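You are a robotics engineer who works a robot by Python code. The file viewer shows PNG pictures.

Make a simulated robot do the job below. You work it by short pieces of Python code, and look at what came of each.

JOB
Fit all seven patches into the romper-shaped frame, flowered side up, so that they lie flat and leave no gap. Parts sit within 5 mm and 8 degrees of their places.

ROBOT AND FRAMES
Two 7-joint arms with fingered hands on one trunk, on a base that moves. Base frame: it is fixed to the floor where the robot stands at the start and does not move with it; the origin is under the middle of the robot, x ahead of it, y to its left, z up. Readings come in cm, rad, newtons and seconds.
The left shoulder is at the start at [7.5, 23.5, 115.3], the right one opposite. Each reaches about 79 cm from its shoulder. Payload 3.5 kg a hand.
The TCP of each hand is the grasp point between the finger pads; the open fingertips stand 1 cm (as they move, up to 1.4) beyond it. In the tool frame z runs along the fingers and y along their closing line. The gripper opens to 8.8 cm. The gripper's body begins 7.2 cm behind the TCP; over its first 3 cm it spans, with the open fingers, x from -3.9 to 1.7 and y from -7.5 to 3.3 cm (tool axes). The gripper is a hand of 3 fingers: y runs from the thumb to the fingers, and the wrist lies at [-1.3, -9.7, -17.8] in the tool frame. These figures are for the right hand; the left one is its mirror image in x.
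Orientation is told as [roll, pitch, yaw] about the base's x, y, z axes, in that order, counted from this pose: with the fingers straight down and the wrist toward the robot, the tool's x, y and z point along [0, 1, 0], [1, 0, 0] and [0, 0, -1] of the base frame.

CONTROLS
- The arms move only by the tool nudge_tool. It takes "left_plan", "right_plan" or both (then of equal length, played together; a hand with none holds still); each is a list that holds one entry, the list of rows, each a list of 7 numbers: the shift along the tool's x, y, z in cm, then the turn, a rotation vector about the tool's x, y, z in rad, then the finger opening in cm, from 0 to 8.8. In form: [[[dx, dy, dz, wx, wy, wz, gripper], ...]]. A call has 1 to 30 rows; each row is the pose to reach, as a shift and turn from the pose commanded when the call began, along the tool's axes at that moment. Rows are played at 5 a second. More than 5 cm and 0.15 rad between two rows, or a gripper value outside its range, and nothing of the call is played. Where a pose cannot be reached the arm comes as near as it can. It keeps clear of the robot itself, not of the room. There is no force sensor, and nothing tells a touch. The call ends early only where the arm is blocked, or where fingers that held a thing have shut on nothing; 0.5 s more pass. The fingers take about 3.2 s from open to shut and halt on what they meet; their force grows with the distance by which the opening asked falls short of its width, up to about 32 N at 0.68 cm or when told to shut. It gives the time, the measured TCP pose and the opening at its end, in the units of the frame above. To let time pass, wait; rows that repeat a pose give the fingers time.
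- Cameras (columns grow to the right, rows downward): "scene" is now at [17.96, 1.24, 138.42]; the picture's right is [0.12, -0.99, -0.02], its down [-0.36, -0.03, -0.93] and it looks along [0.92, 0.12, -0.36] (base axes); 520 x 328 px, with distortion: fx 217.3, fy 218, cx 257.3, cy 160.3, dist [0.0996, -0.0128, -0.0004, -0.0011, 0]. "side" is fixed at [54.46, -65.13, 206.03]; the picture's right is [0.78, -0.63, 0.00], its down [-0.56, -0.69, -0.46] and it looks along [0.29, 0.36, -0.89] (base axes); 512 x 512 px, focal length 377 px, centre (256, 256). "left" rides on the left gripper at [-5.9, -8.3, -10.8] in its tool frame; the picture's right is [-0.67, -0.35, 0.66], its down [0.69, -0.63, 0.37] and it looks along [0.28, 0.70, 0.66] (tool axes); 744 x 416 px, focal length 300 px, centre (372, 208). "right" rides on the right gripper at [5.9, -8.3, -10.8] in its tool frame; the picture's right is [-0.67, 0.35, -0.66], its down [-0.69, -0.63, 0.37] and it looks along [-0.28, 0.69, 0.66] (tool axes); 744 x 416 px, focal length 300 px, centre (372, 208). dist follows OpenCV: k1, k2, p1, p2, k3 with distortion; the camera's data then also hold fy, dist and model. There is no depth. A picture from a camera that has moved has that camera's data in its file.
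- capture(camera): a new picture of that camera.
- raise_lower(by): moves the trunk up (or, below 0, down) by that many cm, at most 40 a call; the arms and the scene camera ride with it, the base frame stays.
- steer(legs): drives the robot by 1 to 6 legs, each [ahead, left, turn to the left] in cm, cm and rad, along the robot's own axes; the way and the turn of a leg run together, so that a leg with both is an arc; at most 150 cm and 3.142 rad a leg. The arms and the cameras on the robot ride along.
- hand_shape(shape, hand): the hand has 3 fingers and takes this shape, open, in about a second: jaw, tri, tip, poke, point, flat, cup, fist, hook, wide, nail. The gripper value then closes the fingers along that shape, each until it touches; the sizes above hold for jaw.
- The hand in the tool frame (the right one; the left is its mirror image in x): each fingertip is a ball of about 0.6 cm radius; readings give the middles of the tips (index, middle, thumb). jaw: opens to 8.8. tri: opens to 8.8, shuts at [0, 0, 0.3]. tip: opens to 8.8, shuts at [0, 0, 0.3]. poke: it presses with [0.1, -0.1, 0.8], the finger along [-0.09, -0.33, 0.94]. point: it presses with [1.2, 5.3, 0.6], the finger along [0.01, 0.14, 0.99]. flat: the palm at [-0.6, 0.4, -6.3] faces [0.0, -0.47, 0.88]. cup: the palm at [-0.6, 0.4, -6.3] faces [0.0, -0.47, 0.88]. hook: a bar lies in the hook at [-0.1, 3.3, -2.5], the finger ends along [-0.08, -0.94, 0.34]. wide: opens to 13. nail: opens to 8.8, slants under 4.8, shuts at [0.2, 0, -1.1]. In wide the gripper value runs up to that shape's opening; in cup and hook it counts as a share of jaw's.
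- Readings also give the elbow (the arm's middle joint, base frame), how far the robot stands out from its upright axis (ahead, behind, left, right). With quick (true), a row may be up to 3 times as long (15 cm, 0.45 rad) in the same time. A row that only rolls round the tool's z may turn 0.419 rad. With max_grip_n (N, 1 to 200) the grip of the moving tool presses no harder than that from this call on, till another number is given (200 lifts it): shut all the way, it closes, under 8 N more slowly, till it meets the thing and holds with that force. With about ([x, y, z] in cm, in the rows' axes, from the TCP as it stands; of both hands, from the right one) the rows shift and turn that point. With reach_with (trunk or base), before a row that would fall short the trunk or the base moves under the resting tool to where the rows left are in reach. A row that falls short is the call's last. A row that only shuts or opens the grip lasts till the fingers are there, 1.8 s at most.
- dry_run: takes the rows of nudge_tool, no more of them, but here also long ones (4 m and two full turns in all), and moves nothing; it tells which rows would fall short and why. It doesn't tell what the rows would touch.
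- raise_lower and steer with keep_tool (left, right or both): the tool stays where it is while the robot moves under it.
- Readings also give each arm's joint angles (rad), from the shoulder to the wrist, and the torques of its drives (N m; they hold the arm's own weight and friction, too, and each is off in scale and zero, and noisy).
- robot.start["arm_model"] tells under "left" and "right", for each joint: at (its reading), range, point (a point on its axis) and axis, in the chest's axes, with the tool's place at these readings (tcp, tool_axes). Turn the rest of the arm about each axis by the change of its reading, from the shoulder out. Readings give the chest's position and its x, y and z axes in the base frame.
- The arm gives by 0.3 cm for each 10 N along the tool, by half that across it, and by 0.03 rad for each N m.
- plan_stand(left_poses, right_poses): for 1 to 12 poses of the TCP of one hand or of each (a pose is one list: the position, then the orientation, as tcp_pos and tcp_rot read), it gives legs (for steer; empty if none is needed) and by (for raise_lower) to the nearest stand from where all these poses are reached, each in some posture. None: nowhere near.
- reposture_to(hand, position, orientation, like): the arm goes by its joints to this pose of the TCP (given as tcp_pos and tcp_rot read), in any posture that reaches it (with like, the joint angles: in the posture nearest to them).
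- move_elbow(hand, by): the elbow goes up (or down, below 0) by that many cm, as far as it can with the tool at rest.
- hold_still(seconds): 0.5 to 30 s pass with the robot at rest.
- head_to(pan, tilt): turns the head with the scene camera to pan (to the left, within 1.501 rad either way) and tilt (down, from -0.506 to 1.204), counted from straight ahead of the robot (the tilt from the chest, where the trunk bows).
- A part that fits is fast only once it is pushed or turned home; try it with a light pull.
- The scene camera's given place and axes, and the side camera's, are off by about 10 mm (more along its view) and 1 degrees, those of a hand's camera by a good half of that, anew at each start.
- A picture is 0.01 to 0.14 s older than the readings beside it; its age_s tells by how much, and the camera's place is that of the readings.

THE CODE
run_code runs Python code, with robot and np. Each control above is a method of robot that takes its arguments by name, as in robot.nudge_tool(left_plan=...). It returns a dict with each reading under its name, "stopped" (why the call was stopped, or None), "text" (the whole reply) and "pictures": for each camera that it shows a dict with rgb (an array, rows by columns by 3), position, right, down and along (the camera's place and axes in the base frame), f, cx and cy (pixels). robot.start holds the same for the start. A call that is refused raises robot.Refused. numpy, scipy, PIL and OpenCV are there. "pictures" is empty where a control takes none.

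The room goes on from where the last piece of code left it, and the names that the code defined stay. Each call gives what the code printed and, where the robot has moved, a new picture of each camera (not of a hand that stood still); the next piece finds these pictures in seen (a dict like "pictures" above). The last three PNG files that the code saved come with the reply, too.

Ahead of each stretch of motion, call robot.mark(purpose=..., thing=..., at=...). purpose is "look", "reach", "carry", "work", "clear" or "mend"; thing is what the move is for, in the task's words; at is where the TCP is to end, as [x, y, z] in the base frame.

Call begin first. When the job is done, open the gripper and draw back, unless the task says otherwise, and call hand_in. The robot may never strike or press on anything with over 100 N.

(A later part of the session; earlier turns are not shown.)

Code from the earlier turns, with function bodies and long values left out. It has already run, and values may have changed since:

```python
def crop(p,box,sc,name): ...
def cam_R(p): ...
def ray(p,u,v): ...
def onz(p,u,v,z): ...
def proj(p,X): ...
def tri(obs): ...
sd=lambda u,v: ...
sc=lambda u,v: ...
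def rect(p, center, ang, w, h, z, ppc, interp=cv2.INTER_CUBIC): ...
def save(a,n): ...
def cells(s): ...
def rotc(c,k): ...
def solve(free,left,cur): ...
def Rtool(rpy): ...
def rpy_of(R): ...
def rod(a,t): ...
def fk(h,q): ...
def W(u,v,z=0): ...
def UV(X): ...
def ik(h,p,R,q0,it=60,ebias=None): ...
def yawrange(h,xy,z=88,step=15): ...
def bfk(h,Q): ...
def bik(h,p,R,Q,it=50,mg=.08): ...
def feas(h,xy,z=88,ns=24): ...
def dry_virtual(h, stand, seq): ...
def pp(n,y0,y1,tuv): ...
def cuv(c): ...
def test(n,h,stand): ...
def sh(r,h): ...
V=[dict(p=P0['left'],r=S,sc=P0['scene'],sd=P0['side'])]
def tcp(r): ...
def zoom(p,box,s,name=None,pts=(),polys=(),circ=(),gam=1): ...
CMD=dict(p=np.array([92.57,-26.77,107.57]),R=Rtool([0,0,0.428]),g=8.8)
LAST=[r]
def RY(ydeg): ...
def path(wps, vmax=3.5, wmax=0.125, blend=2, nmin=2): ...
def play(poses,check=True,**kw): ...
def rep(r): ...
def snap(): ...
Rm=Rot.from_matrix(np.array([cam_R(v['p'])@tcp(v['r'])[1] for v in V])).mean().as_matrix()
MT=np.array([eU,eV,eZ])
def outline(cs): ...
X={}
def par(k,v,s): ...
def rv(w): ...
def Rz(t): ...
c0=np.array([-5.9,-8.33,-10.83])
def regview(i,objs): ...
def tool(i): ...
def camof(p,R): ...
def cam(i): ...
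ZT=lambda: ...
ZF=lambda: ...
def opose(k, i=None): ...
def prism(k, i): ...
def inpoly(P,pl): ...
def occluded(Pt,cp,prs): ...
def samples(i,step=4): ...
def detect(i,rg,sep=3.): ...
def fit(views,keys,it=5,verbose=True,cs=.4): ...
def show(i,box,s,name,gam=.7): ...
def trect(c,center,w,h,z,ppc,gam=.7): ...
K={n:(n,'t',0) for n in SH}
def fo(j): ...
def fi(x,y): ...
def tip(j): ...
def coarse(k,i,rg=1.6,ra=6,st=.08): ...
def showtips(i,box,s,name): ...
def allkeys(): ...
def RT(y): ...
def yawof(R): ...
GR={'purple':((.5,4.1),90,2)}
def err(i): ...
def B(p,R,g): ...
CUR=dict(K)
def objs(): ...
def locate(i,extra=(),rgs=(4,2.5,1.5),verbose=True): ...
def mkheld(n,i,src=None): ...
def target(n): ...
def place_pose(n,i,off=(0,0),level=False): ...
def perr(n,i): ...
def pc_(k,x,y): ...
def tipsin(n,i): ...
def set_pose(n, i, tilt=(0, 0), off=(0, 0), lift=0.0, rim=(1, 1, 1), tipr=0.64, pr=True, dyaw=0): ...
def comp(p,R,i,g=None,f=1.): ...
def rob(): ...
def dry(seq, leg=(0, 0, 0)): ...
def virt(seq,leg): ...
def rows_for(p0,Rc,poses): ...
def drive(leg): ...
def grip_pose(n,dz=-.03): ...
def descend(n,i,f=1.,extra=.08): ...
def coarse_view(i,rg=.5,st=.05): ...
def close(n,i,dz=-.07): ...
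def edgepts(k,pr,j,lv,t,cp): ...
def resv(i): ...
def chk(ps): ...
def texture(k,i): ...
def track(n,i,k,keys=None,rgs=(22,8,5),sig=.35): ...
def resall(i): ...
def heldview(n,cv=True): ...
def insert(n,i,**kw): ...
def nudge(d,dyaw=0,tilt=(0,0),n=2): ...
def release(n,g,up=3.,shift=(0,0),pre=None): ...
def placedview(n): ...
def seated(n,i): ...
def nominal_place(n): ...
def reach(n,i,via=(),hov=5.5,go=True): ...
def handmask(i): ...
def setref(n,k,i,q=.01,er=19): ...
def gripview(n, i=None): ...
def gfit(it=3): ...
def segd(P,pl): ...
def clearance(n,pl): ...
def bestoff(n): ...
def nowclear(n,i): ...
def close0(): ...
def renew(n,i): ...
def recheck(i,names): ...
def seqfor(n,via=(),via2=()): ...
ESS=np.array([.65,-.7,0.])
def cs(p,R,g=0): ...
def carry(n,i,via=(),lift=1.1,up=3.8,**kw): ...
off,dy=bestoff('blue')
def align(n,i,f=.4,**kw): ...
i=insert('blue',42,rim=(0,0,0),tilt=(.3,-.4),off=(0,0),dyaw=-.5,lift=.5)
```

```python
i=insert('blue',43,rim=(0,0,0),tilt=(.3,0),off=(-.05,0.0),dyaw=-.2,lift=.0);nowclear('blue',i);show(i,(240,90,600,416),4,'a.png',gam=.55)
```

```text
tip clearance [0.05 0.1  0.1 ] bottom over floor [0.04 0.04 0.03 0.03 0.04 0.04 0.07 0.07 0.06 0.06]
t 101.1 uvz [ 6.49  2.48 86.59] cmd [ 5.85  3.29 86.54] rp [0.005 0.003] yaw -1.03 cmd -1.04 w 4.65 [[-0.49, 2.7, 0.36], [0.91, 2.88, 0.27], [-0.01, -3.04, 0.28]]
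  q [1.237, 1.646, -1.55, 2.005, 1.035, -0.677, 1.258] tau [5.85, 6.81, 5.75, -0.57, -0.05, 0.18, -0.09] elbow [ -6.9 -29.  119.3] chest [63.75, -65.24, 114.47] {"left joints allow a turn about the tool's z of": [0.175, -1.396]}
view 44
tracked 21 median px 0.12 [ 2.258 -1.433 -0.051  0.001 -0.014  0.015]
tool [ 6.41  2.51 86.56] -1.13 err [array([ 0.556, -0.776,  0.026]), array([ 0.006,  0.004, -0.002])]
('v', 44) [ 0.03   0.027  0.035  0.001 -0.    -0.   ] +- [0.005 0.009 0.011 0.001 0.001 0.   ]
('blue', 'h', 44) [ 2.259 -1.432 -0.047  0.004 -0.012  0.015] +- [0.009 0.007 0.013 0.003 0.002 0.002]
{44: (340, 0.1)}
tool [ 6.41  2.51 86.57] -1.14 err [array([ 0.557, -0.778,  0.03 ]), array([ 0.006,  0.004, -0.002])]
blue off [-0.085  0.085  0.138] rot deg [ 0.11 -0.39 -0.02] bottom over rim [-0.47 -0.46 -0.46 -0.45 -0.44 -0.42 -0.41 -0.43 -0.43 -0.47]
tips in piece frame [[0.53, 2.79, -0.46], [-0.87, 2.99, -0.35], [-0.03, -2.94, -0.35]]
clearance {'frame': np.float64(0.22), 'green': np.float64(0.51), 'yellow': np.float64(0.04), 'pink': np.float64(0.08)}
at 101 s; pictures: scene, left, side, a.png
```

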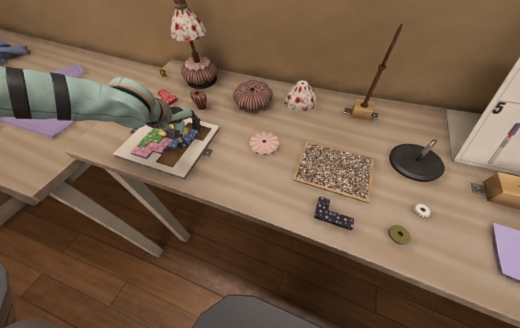

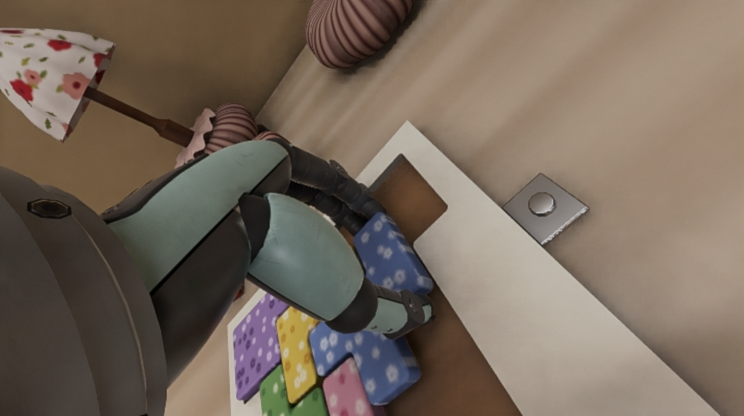

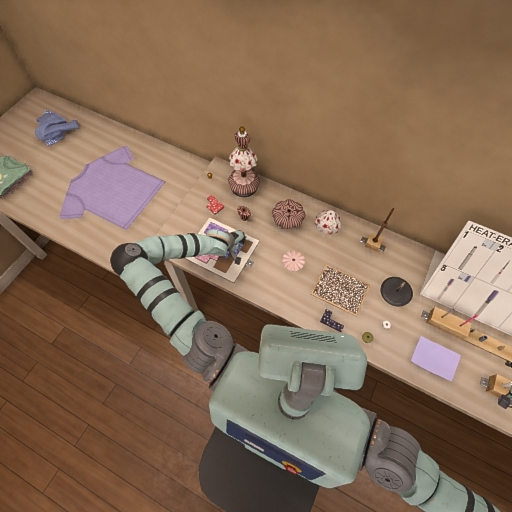

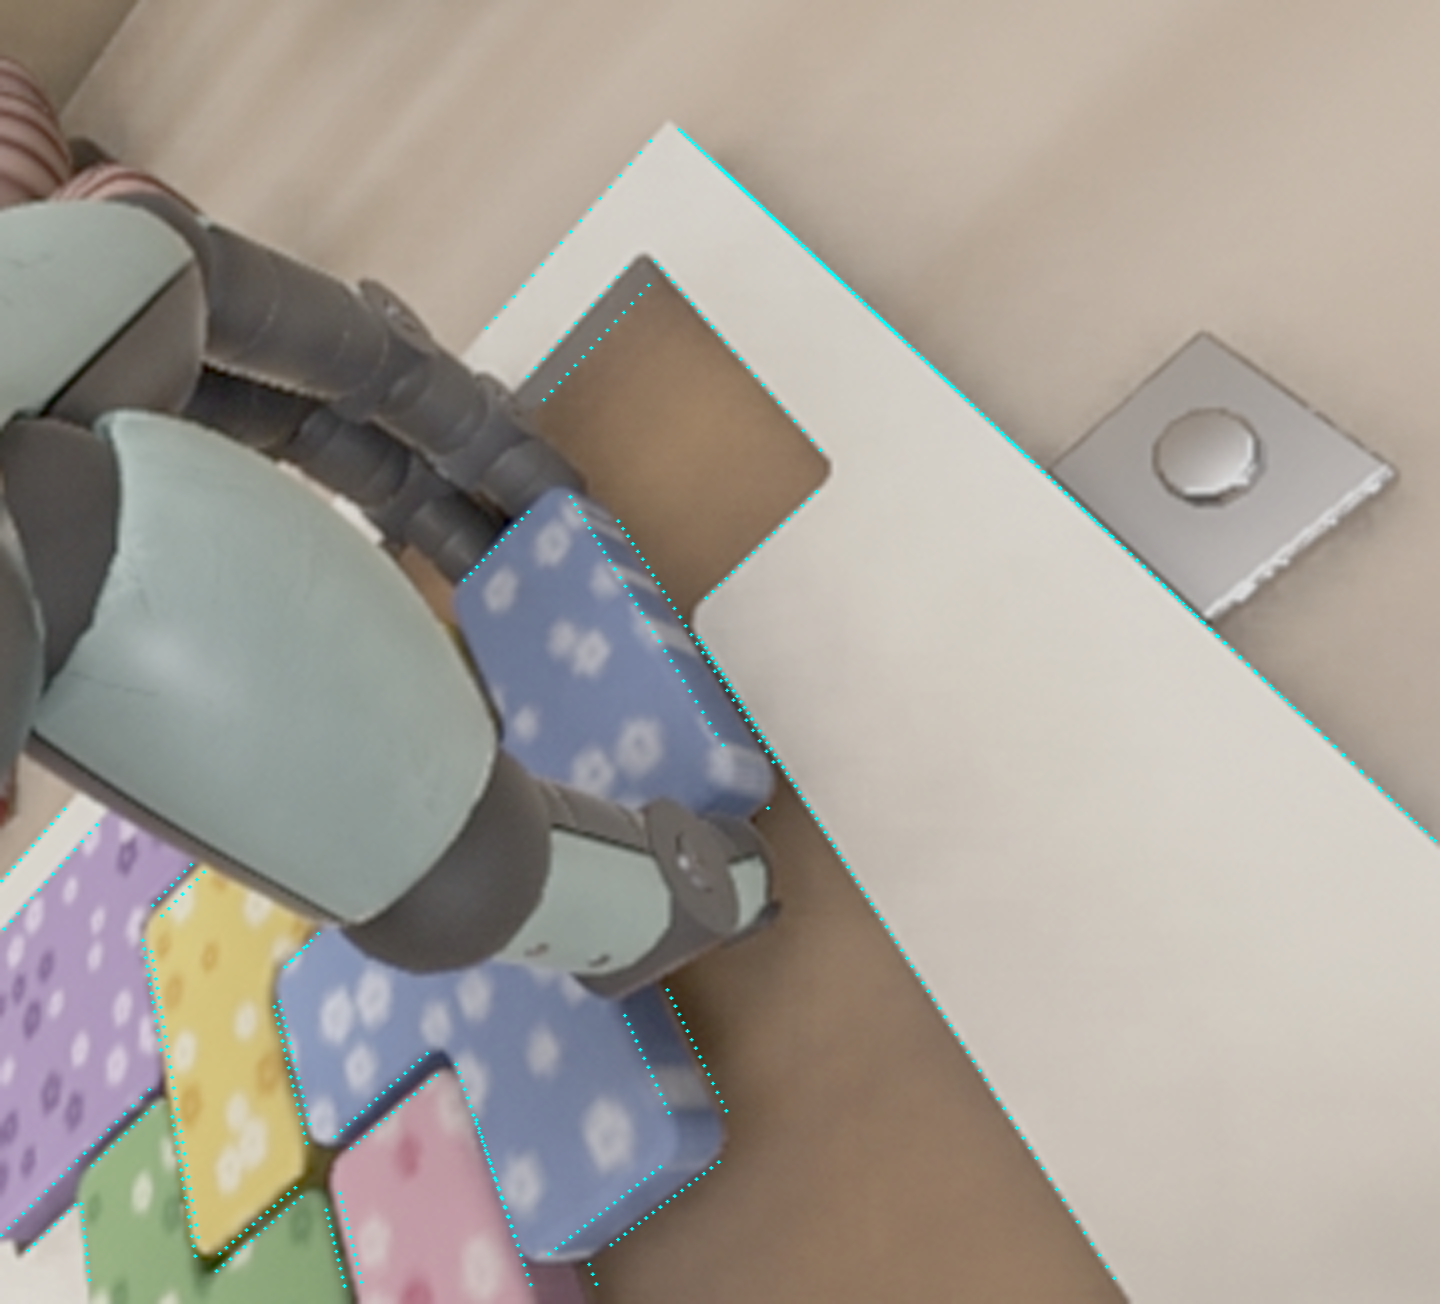

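```python
release('blue',5.8,pre=B(UV(CMD['p'])+[0,-.12,-.08],MT@CMD['R'],0))
i=placedview('blue');recheck(i,['yellow','green','purple','pink']);show(i,(240,90,600,416),4,'a.png',gam=.55)
```

```text
t 101.5 uvz [ 6.3   2.38 86.52] cmd [ 5.85  3.17 86.46] rp [0.005 0.001] yaw -1.03 cmd -1.04 w 4.65 [[-0.49, 2.7, 0.36], [0.91, 2.88, 0.27], [-0.01, -3.04, 0.28]]
  q [1.232, 1.648, -1.548, 2.007, 1.025, -0.675, 1.265] tau [5.41, 7.38, 5.29, 0.09, -0.04, 0.16, 0.01] elbow [ -6.9 -29.  119.3] chest [63.74, -65.25, 114.48] {"left joints allow a turn about the tool's z of": [0.175, -1.396]}
t 103.8 uvz [ 6.42  2.23 89.49] cmd [ 5.85  3.17 89.46] rp [0.005 0.003] yaw -1.03 cmd -1.04 w 5.79 [[-0.5, 3.54, 0.3], [0.89, 3.54, 0.34], [-0.02, -3.59, 0.24]]
  q [1.292, 1.7, -1.532, 2.044, 1.154, -0.721, 1.189] tau [5.25, 7.09, 5.98, -0.4, -0.13, 0.21, -0.05] elbow [ -7.1 -30.1 120.8] chest [63.75, -65.25, 114.47] {"left joints allow a turn about the tool's z of": [0.175, -1.396]}
view 45
tool [ 6.41  2.33 89.42] -1.12 err [array([ 0.557, -0.841, -0.035]), array([-0.002,  0.007, -0.001])]
tracked 15 median px 0.17 [ 4.112  0.953 86.487  0.009  0.001 -0.01 ]
('v', 45) [-0.008  0.019 -0.042  0.001  0.    -0.001] +- [0.005 0.011 0.012 0.001 0.001 0.   ]
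('blue', 'x', 45) [ 4.101  0.967 86.475  0.008  0.003 -0.01 ] +- [0.011 0.013 0.021 0.004 0.004 0.002]
{45: (367, 0.12)}
tool [ 6.41  2.33 89.42] -1.12 err [array([ 0.557, -0.84 , -0.034]), array([-0.002,  0.007, -0.001])]
blue off [-0.107 -0.072 -0.015] rot deg [ 0.46  0.18 -0.33] bottom over rim [-0.59 -0.6  -0.62 -0.63 -0.61 -0.62 -0.58 -0.57 -0.59 -0.57]
tracked 10 median px 0.51 [ 0.288  3.113 -0.011]
tracked 6 median px 0.42 [-3.59  -1.434  0.014]
tracked 13 median px 0.04 [-4.764  5.469 -0.003]
few features 2
tool [ 6.41  2.33 89.43] -1.13 err [array([ 0.558, -0.842, -0.025]), array([-0.002,  0.007, -0.001])]
yellow [-0.166  0.104] -0.47
green [-0.114  0.083] 1.12
purple [-0.154  0.228] 0.09
pink [-0.041  0.082] 0.21
at 104 s; pictures: scene, left, side, a.png
```

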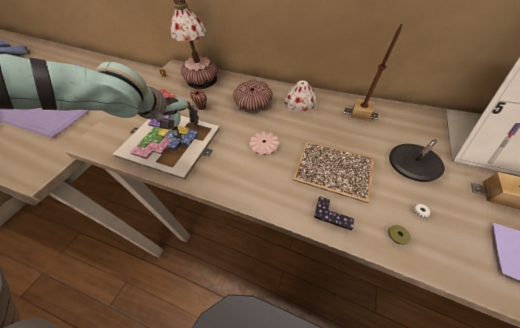

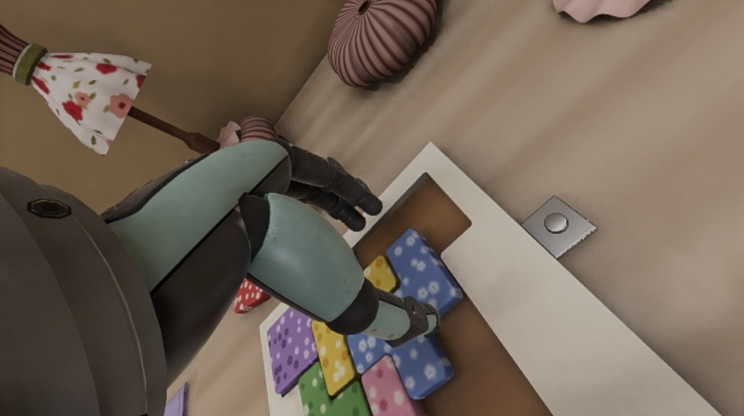

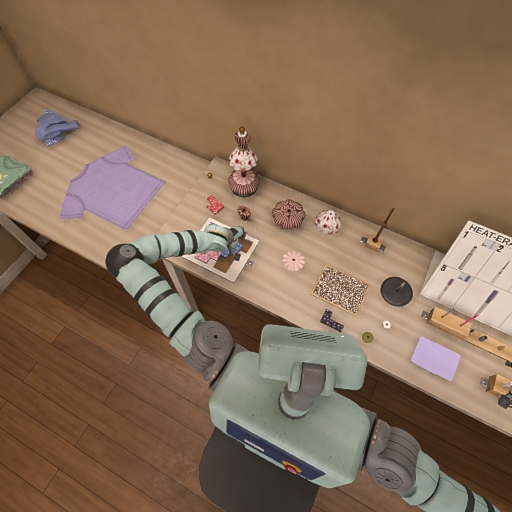

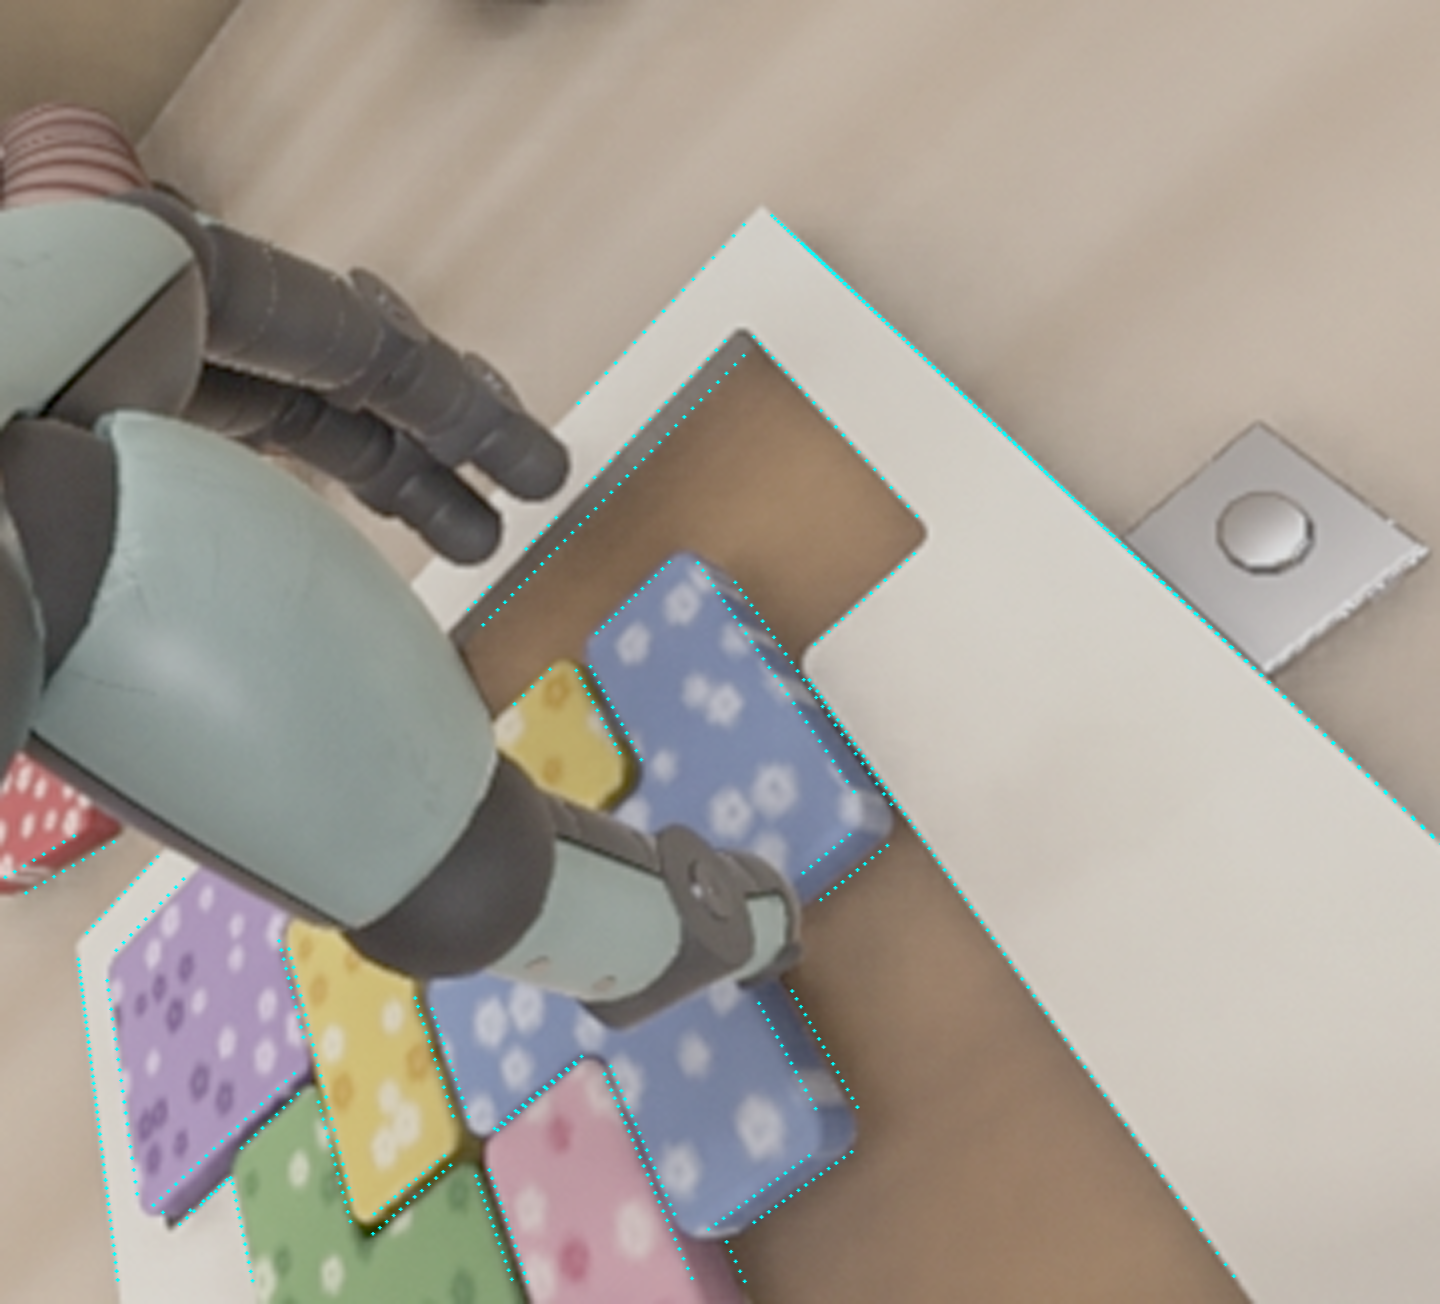

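```python
seated('blue',45);GR['navy']=((5,5.09),90,3)
i=reach('navy',45,via=[(np.array([28,-2,92]),RT(np.radians(-45)))])
if i:show(i,(280,60,744,416),3,'a.png')
```

```text
tracked 14 median px 0.15 [ 4.11   0.957 -0.008]
tool [ 6.41  2.34 89.43] -1.14 err [array([ 0.559, -0.826, -0.029]), array([-0.003,  0.007, -0.002])]
blue off [-0.104 -0.063  0.   ] rot deg [ 0.    0.   -0.28] bottom over rim [-0.58 -0.58 -0.58 -0.58 -0.58 -0.58 -0.58 -0.58 -0.58 -0.58]
15 30 whole: ok
t 107.3 uvz [47.34 -7.67 91.23] cmd [46.88 -6.7  91.54] rp [ 0.007 -0.003] yaw -89.95 cmd -90.1 w 8.05 [[-0.48, 4.95, 0.19], [0.86, 4.91, 0.32], [0.0, -4.93, 0.09]]
  q [1.655, 0.817, -1.574, 2.054, 1.702, -0.716, 0.168] tau [8.72, 4.25, 6.64, 0.21, 0.14, 0.52, -0.06] elbow [ 10.4 -10.1 117.8] chest [63.83, -65.48, 114.58] {"left joints allow a turn about the tool's z of": [1.92, -1.745]}
view 46
('v', 46) [ 0.    -0.     0.072  0.     0.    -0.   ] +- [0.06  0.06  0.036 0.001 0.001 0.001]
('navy', 't', 0) [46.911 -6.659  3.136] +- [0.062 0.062 0.004]
{46: (72, 0.31)}
tool [47.34 -7.7  91.32] -89.98 err [array([ 0.458, -1.004, -0.227]), array([0.004, 0.005, 0.002])]
at 109 s; pictures: scene, left, side, a.png
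```

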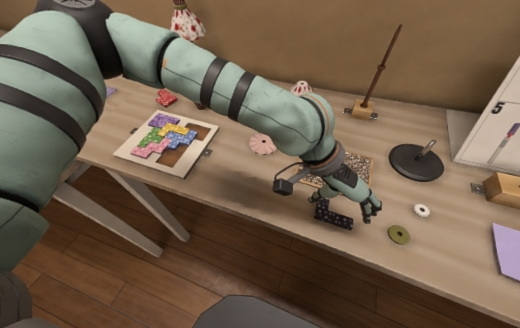

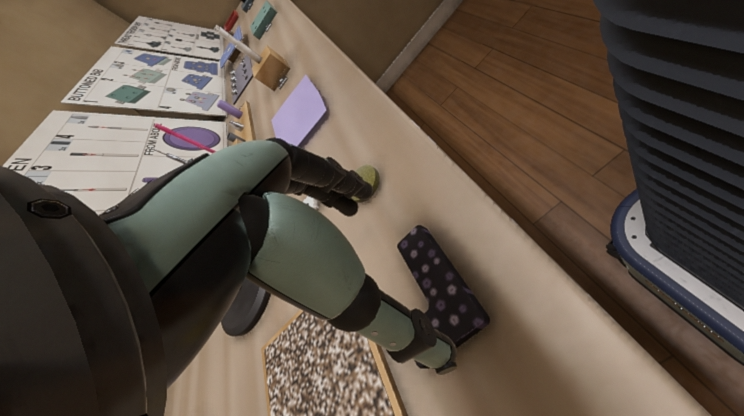

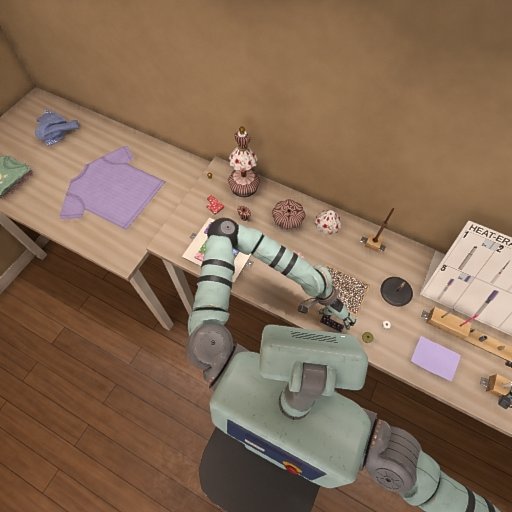

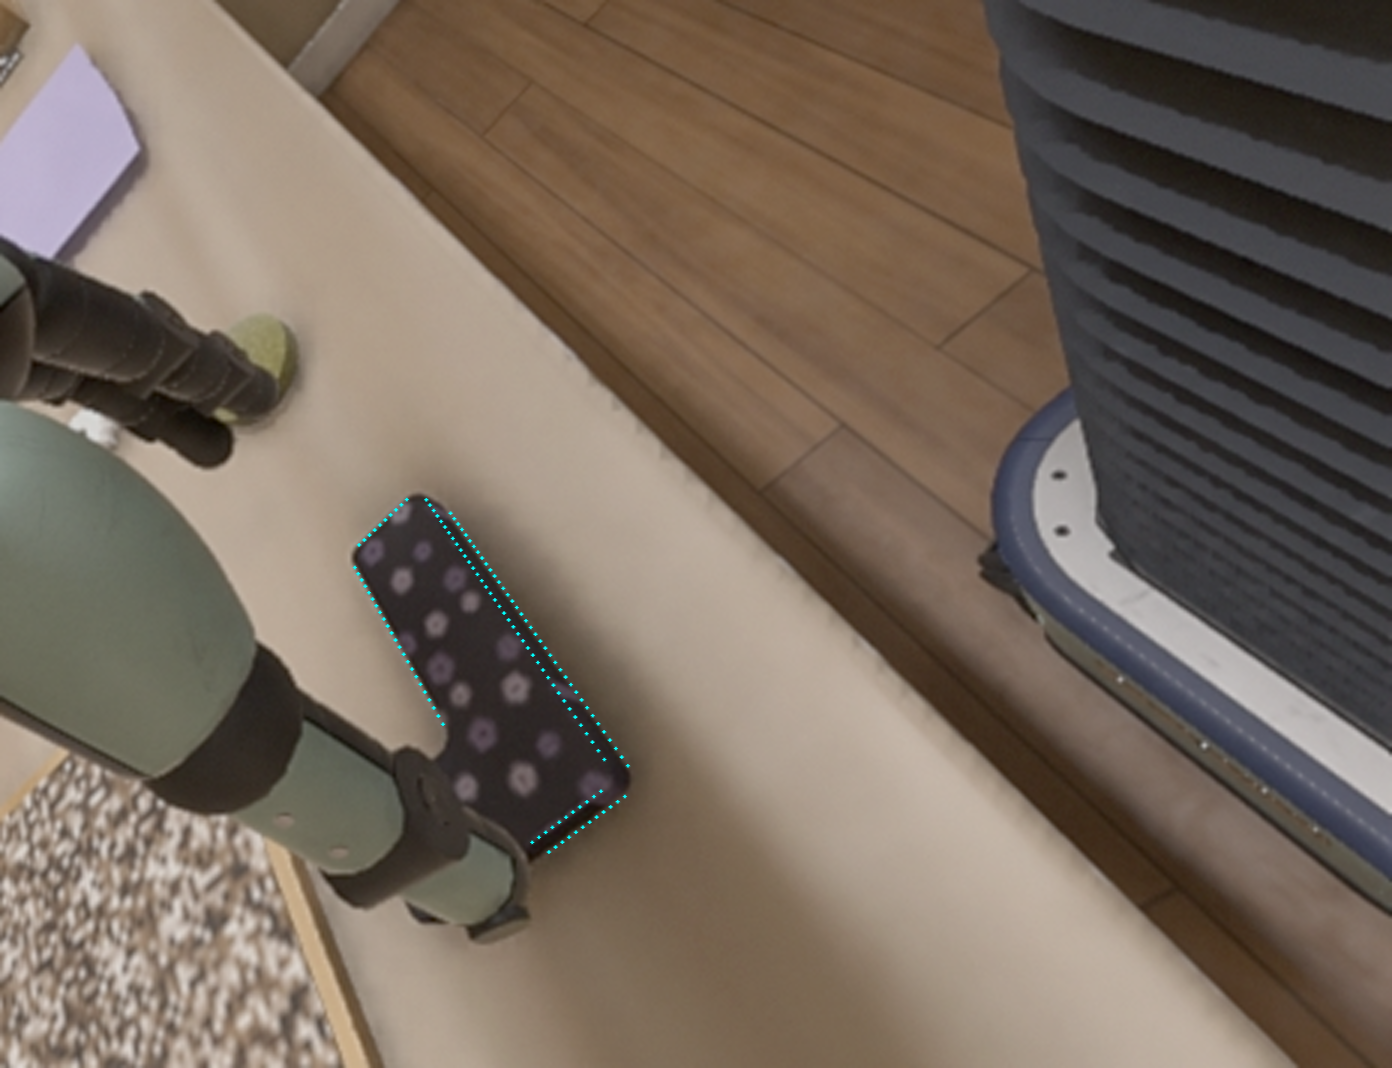

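```python
import inspect
print(X[K['navy']],CUR,GR,ESS)
print(LAST[0]['text'])
from PIL import Image
p=robot.capture(camera='left')
print(p['text'])
Image.fromarray(np.asarray(p['pictures']['left']['rgb'])).resize((1488,832),Image.BICUBIC).save('a.png')
```

```text
[46.91077765 -6.65935527  3.13644124] {'red': ('red', 't', 0), 'purple': ('purple', 'f', 45), 'green': ('green', 'f', 45), 'yellow': ('yellow', 'f', 45), 'navy': ('navy', 't', 0), 'blue': ('blue', 'f', 45), 'pink': ('pink', 'f', 45)} {'purple': ((0.5, 4.1), 90, 2), 'pink': ((3, 1.88), -90, 1), 'green': ((1, 2.88), 90, 1), 'yellow': ((3.22, 4), 0, 1), 'blue': ((5.075, 3.5), 0, 1.85), 'navy': ((5, 5.09), 90, 3), 'red': ((4.5, 0.08), -90, 2)} [ 0.65 -0.7   0.  ]
clock: 107.3
left_tcp_pos: [97.19, -52.95, 91.23]
left_tcp_rot: [0.007, -0.003, -1.165]
left_width: 8.05
left_shape: jaw
left_fingertips: [[-0.48, 4.95, 0.19], [0.86, 4.91, 0.32], [0.0, -4.93, 0.09]]
left_joint angles: [1.655, 0.817, -1.574, 2.054, 1.702, -0.716, 0.168]
left_joint torques: [8.72, 4.25, 6.64, 0.21, 0.14, 0.52, -0.06]
left_elbow: [80.44, -19.92, 117.75]
right_tcp_pos: [112.73, -93.68, 108.54]
right_tcp_rot: [0.0, 0.001, 0.429]
right_width: 8.76
right_shape: jaw
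right_fingertips: [[0.56, 4.85, 0.21], [-0.93, 5.02, 0.19], [-0.07, -5.04, 0.12]]
right_joint angles: [-0.368, 1.361, 1.054, 2.152, 2.103, -1.824, 0.902]
right_joint torques: [2.7, 9.15, 5.66, -0.42, -0.13, 0.17, 0.08]
right_elbow: [85.52, -114.73, 111.35]
left joints allow a turn about the tool's z of: [1.92, -1.745]
trunk travel left (down, up): [-22.2, 23.2]
robot x, y, heading: [62.31, -65.88, 0.427]
stands out: [43.6, 25.5, 41.0, 60.0]
chest position: [63.83, -65.48, 114.58]
chest axes: [[0.9005, 0.4104, -0.1435], [-0.4145, 0.91, 0.0015], [0.1312, 0.0582, 0.9897]]
head pan, tilt: [0.351, 0.799]
taken
at 111 s; pictures: a.png
```

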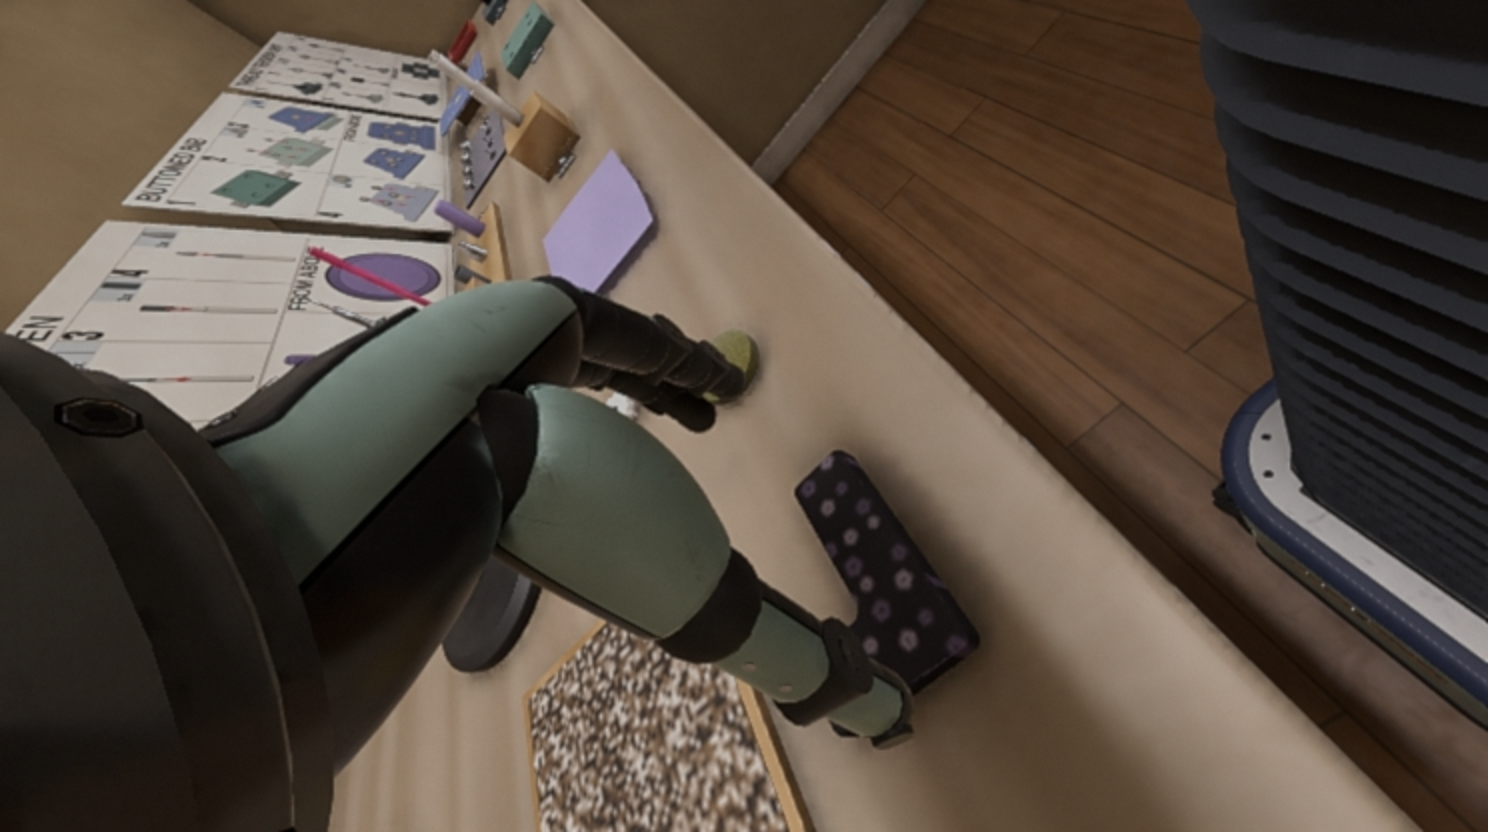

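```python
print(p['pictures']['left']['position'],V[46]['p']['position'],p.keys())
v=V[46];R2=cam_R(v['p']).T@Rm;print(UV(v['p']['position']-R2@c0),UV(np.array(v['r']['left_tcp_pos'])),tool(46)[0],UV(CMD['p']),X[('v',46)])
print(grip_pose('navy'),ZT(),X['h'],X['fz'])
for i in range(38,47):print(i,tool(i)[0].round(2),[x.round(3) for x in err(i)],X[('v',i)][:3].round(2))
show(46,np.array([370,200,520,390]),6,'a.png')
im=Image.fromarray(np.asarray(V[46]['sc']['rgb'])).resize((1560,984),Image.BICUBIC);im.save('b.png')
```

```text
[ 88.32 -47.64 102.04] [ 88.35 -47.64 102.03] dict_keys(['stopped', 'text', 'taken', 'pictures'])
[47.3372383  -7.74139636 91.25657736] [47.34377607 -7.67368316 91.23      ] [47.34093156 -7.7032977  91.31737041] [46.88271114 -6.69961196 91.54394912] [ 0.0002357  -0.00005626  0.07158041  0.00001061  0.00004724 -0.        ]
(array([47.52621559, -7.5465374 , 86.01526126]), array([[ 0.00515139,  0.99998673,  0.        ],
       [ 0.99998673, -0.00515139,  0.        ],
       [ 0.        ,  0.        , -1.        ]])) 84.99845669540568 [1.04680456] [86.02468889]
38 [51.96 19.73 86.01] [array([ 0.476, -0.92 , -0.038]), array([0.004, 0.007, 0.002])] [-0.02 -0.05  0.07]
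39 [52.24 19.81 86.02] [array([ 0.548, -0.904, -0.074]), array([0.003, 0.007, 0.002])] [ 0.01 -0.08  0.03]
40 [52.17 20.03 85.95] [array([ 0.476, -0.686, -0.118]), array([0.003, 0.007, 0.003])] [ 0. -0. -0.]
41 [ 6.43  2.1  88.07] [array([ 0.577, -0.987, -0.13 ]), array([0.001, 0.006, 0.003])] [-0.01  0.04 -0.02]
42 [ 6.38  2.24 87.73] [array([ 0.547, -0.957, -0.006]), array([0.003, 0.001, 0.005])] [ 0.03 -0.   -0.05]
43 [ 6.55  2.48 86.94] [array([ 0.595, -0.872, -0.063]), array([ 0.007,  0.002, -0.004])] [ 0.02  0.02 -0.05]
44 [ 6.41  2.51 86.57] [array([ 0.557, -0.778,  0.03 ]), array([ 0.006,  0.004, -0.002])] [0.03 0.03 0.04]
45 [ 6.41  2.34 89.43] [array([ 0.559, -0.826, -0.029]), array([-0.003,  0.007, -0.002])] [-0.01  0.03 -0.04]
46 [47.34 -7.7  91.32] [array([ 0.458, -1.004, -0.227]), array([0.004, 0.005, 0.002])] [ 0.   -0.    0.07]
at 111 s; pictures: a.png, b.png
```

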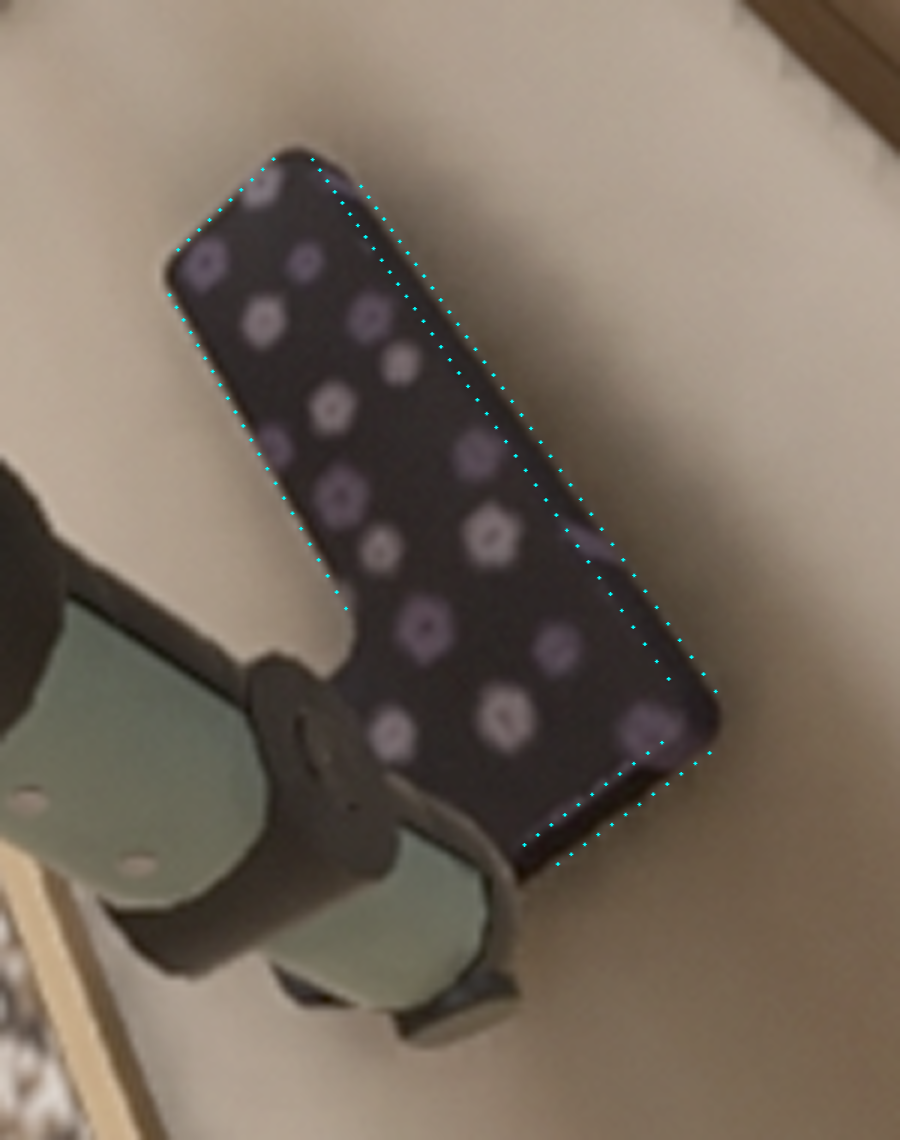

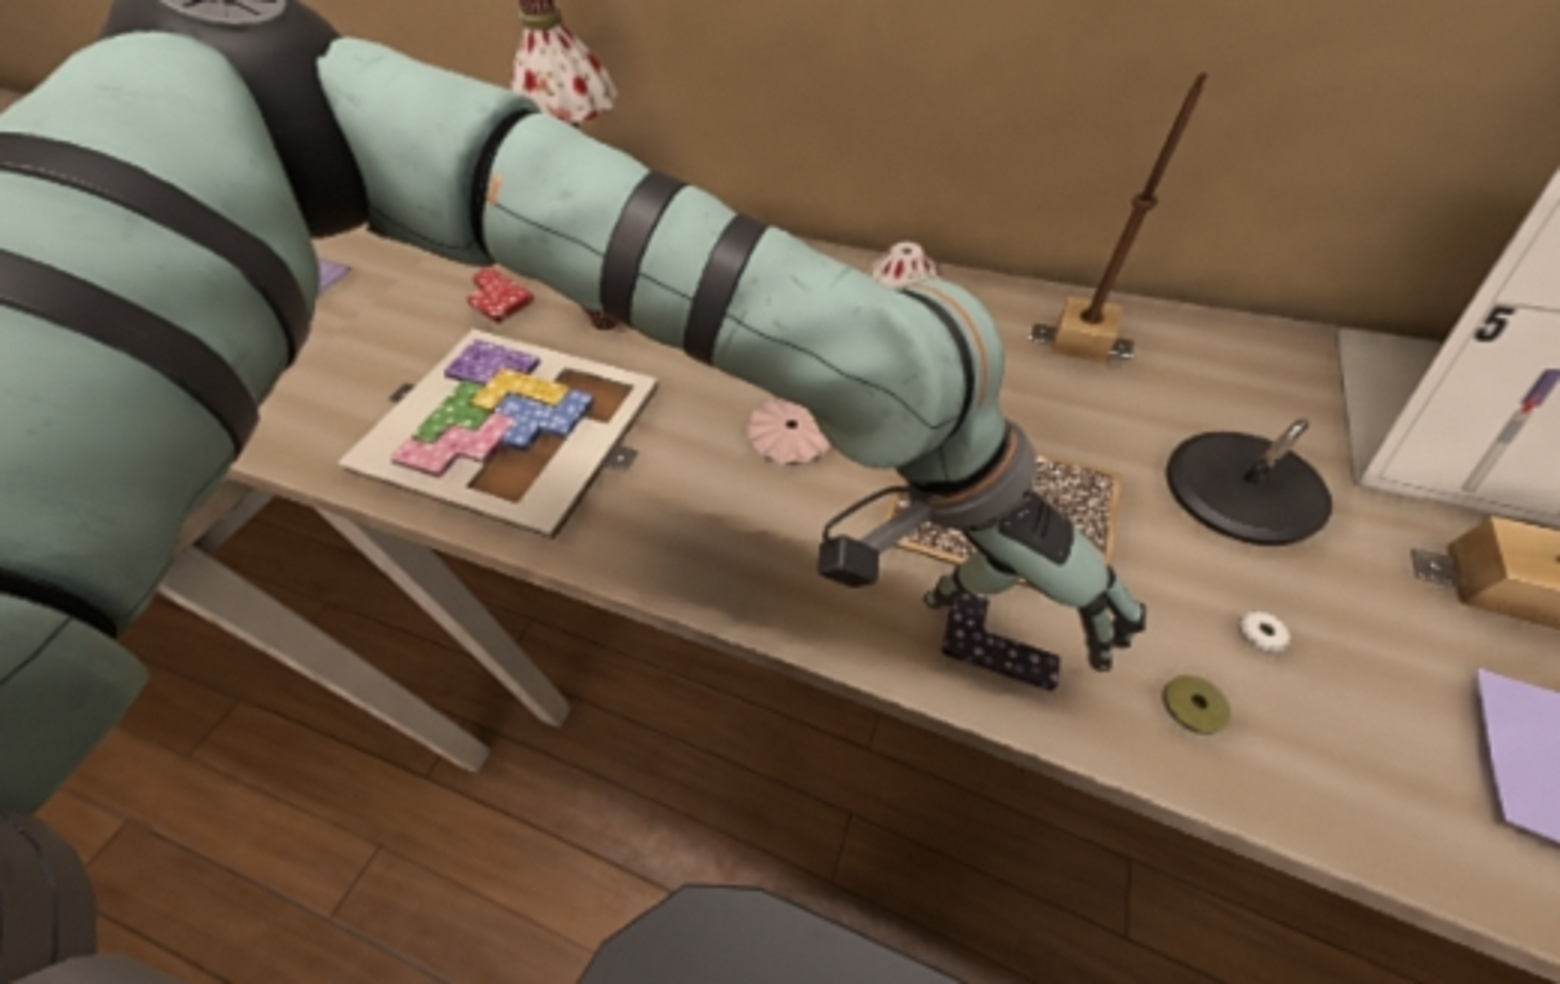

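```python
n='navy';p,R=grip_pose(n);R=rv(np.radians([0,-.7,0]))@R
e=np.array([.49,-.93,-.1]);w=np.array([.0035,.006,.002])
robot.mark(purpose='reach',thing='navy patch',at=[float(x) for x in W(*p)])
play(path([B(p+[0,0,2.5]-e,rv(-w)@R,8.8),B(p-e,rv(-w)@R,8.8)],vmax=1.8,blend=1));snap();i=len(V)-1;regview(i,objs())
coarse_view(i,.4);locate(i,rgs=(2.5,2,1.5));print(grip_pose(n)[0],X[('v',i)].round(3));tipsin(n,i)
show(i,np.array([320,160,520,390]),5,'a.png')
```

```text
t 113.3 uvz [47.65 -7.45 85.95] cmd [47.04 -6.62 86.12] rp [-0.003 -0.015] yaw -90.58 cmd -90.41 w 8.05 [[-0.48, 4.95, 0.19], [0.86, 4.91, 0.32], [0.0, -4.93, 0.09]]
  q [1.538, 0.75, -1.607, 1.974, 1.592, -0.663, 0.119] tau [9.15, 3.95, 6.21, 1.15, 0.02, 0.43, 0.0] elbow [ 10.9  -9.6 113.7] chest [63.87, -65.33, 114.49] {"left joints allow a turn about the tool's z of": [4.363, 0.0]}
view 47
('v', 47) [-0.02  -0.098  0.086  0.     0.    -0.   ] +- [0.013 0.013 0.026 0.001 0.001 0.001]
{47: (64, 0.18)}
tool [47.63 -7.52 86.06] -90.61 err [array([ 0.589, -0.904, -0.051]), array([ 0.002,  0.004, -0.003])]
[47.52621559 -7.5465374  86.01526126] [-0.02  -0.098  0.086  0.     0.    -0.   ]
tips in piece frame [[-5.02, 0.48, -0.1], [-4.99, -0.86, -0.24], [4.86, -0.05, -0.14]]
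at 115 s; pictures: scene, left, side, a.png
```

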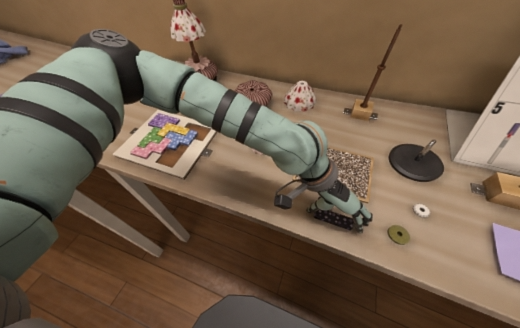

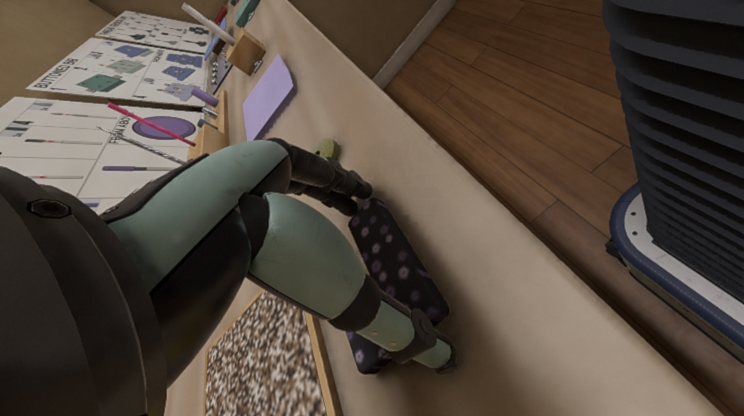

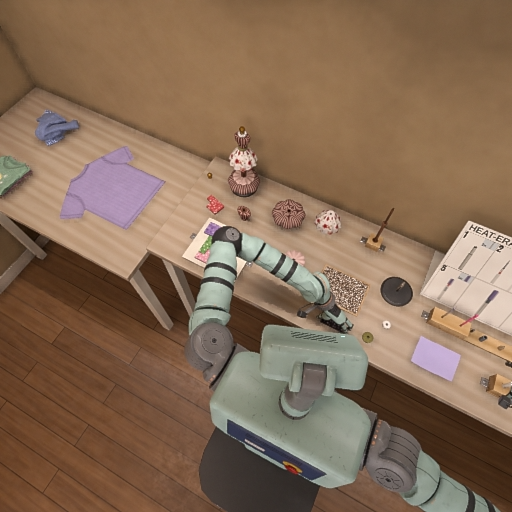

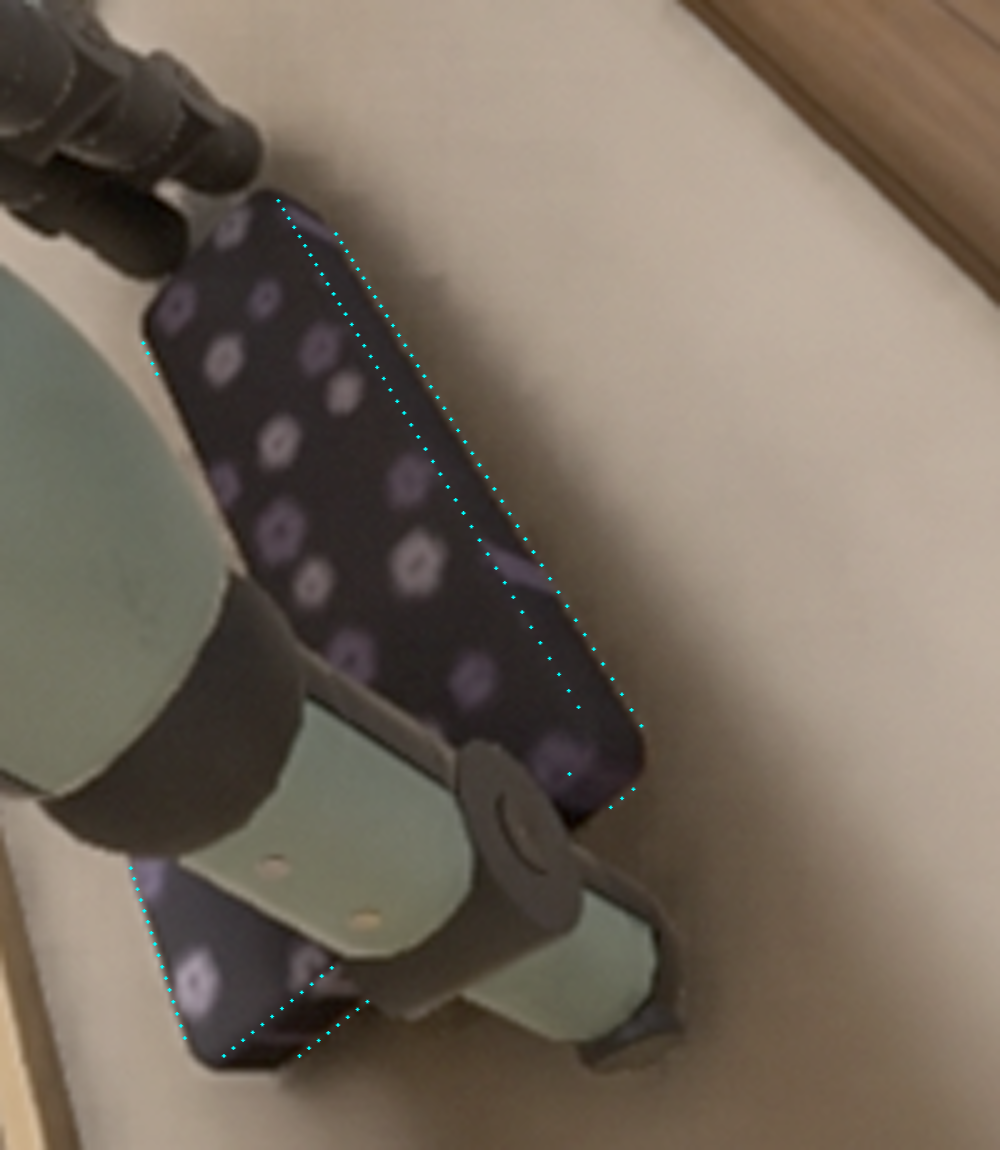

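```python
pp_,Rp=nominal_place(n);p0=UV(CMD['p'])
ESS=np.array([.56,-.86,0])
ps=path([B(p0+[0,0,3.8],MT@CMD['R'],8.8),cs(np.array([25,0,90]),RT(0),8.8),cs(pp_+[0,0,2.7],Rp,8.8),cs(pp_,Rp,8.8)],vmax=2.6,blend=1.4)
s=chk(ps);print(len(ps),s,pp_)
if s=='ok':
    a=CMD['p']+MT.T@np.array([-.07,0,-.12]);b=CMD['R']
    play([(a,b,8.8),(a,b,8.4),(a,b,0),(a,b,0)],max_grip_n=6);snap()
    i=gripview(n)
    show(i,np.array([320,160,520,390]),5,'a.png')
```

```text
30 ok [ 6.31207532  6.46076169 86.89032766]
t 119.6 uvz [47.55 -7.27 85.87] cmd [46.97 -6.62 86.  ] rp [-0.001 -0.017] yaw -90.58 cmd -90.41 w 7.57 [[-0.41, 4.26, 0.43], [0.9, 4.26, 0.33], [0.01, -4.3, 0.29]]
  q [1.536, 0.754, -1.607, 1.974, 1.592, -0.661, 0.113] tau [8.39, 3.04, 5.03, 0.64, 0.02, 0.16, 0.01] elbow [ 10.6  -9.9 113.9] chest [63.81, -65.34, 114.73] {"left joints allow a turn about the tool's z of": [4.363, 0.0]}
view 48
tool [47.56 -7.33 85.87] -90.52 err [array([ 0.594, -0.714, -0.121]), array([ 0.003,  0.002, -0.002])]
coarse ('navy', 'h', 48) 9.3 [0.12 0.12 0.  ] 1
('v', 48) [-0. -0.  0. -0.  0. -0.] +- [0.06  0.06  0.06  0.001 0.001 0.001]
('navy', 'h', 48) [ 0.791 -0.574 -0.156 -0.018 -0.001 -1.561] +- [0.011 0.017 0.025 0.003 0.004 0.003]
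{48: (65, 0.2)}
tool [47.56 -7.33 85.87] -90.52 err [array([ 0.594, -0.714, -0.121]), array([ 0.003,  0.002, -0.002])]
navy 24 features
navy off [ 40.033 -12.108  -0.47 ] rot deg [  -0.09   -0.13 -179.72] bottom over rim [-1.06 -1.05 -1.06 -1.05 -1.05 -1.05]
tips in piece frame [[-4.18, 0.36, -0.5], [-4.19, -0.95, -0.4], [4.37, -0.14, -0.51]]
at 120 s; pictures: scene, left, side, a.png
```

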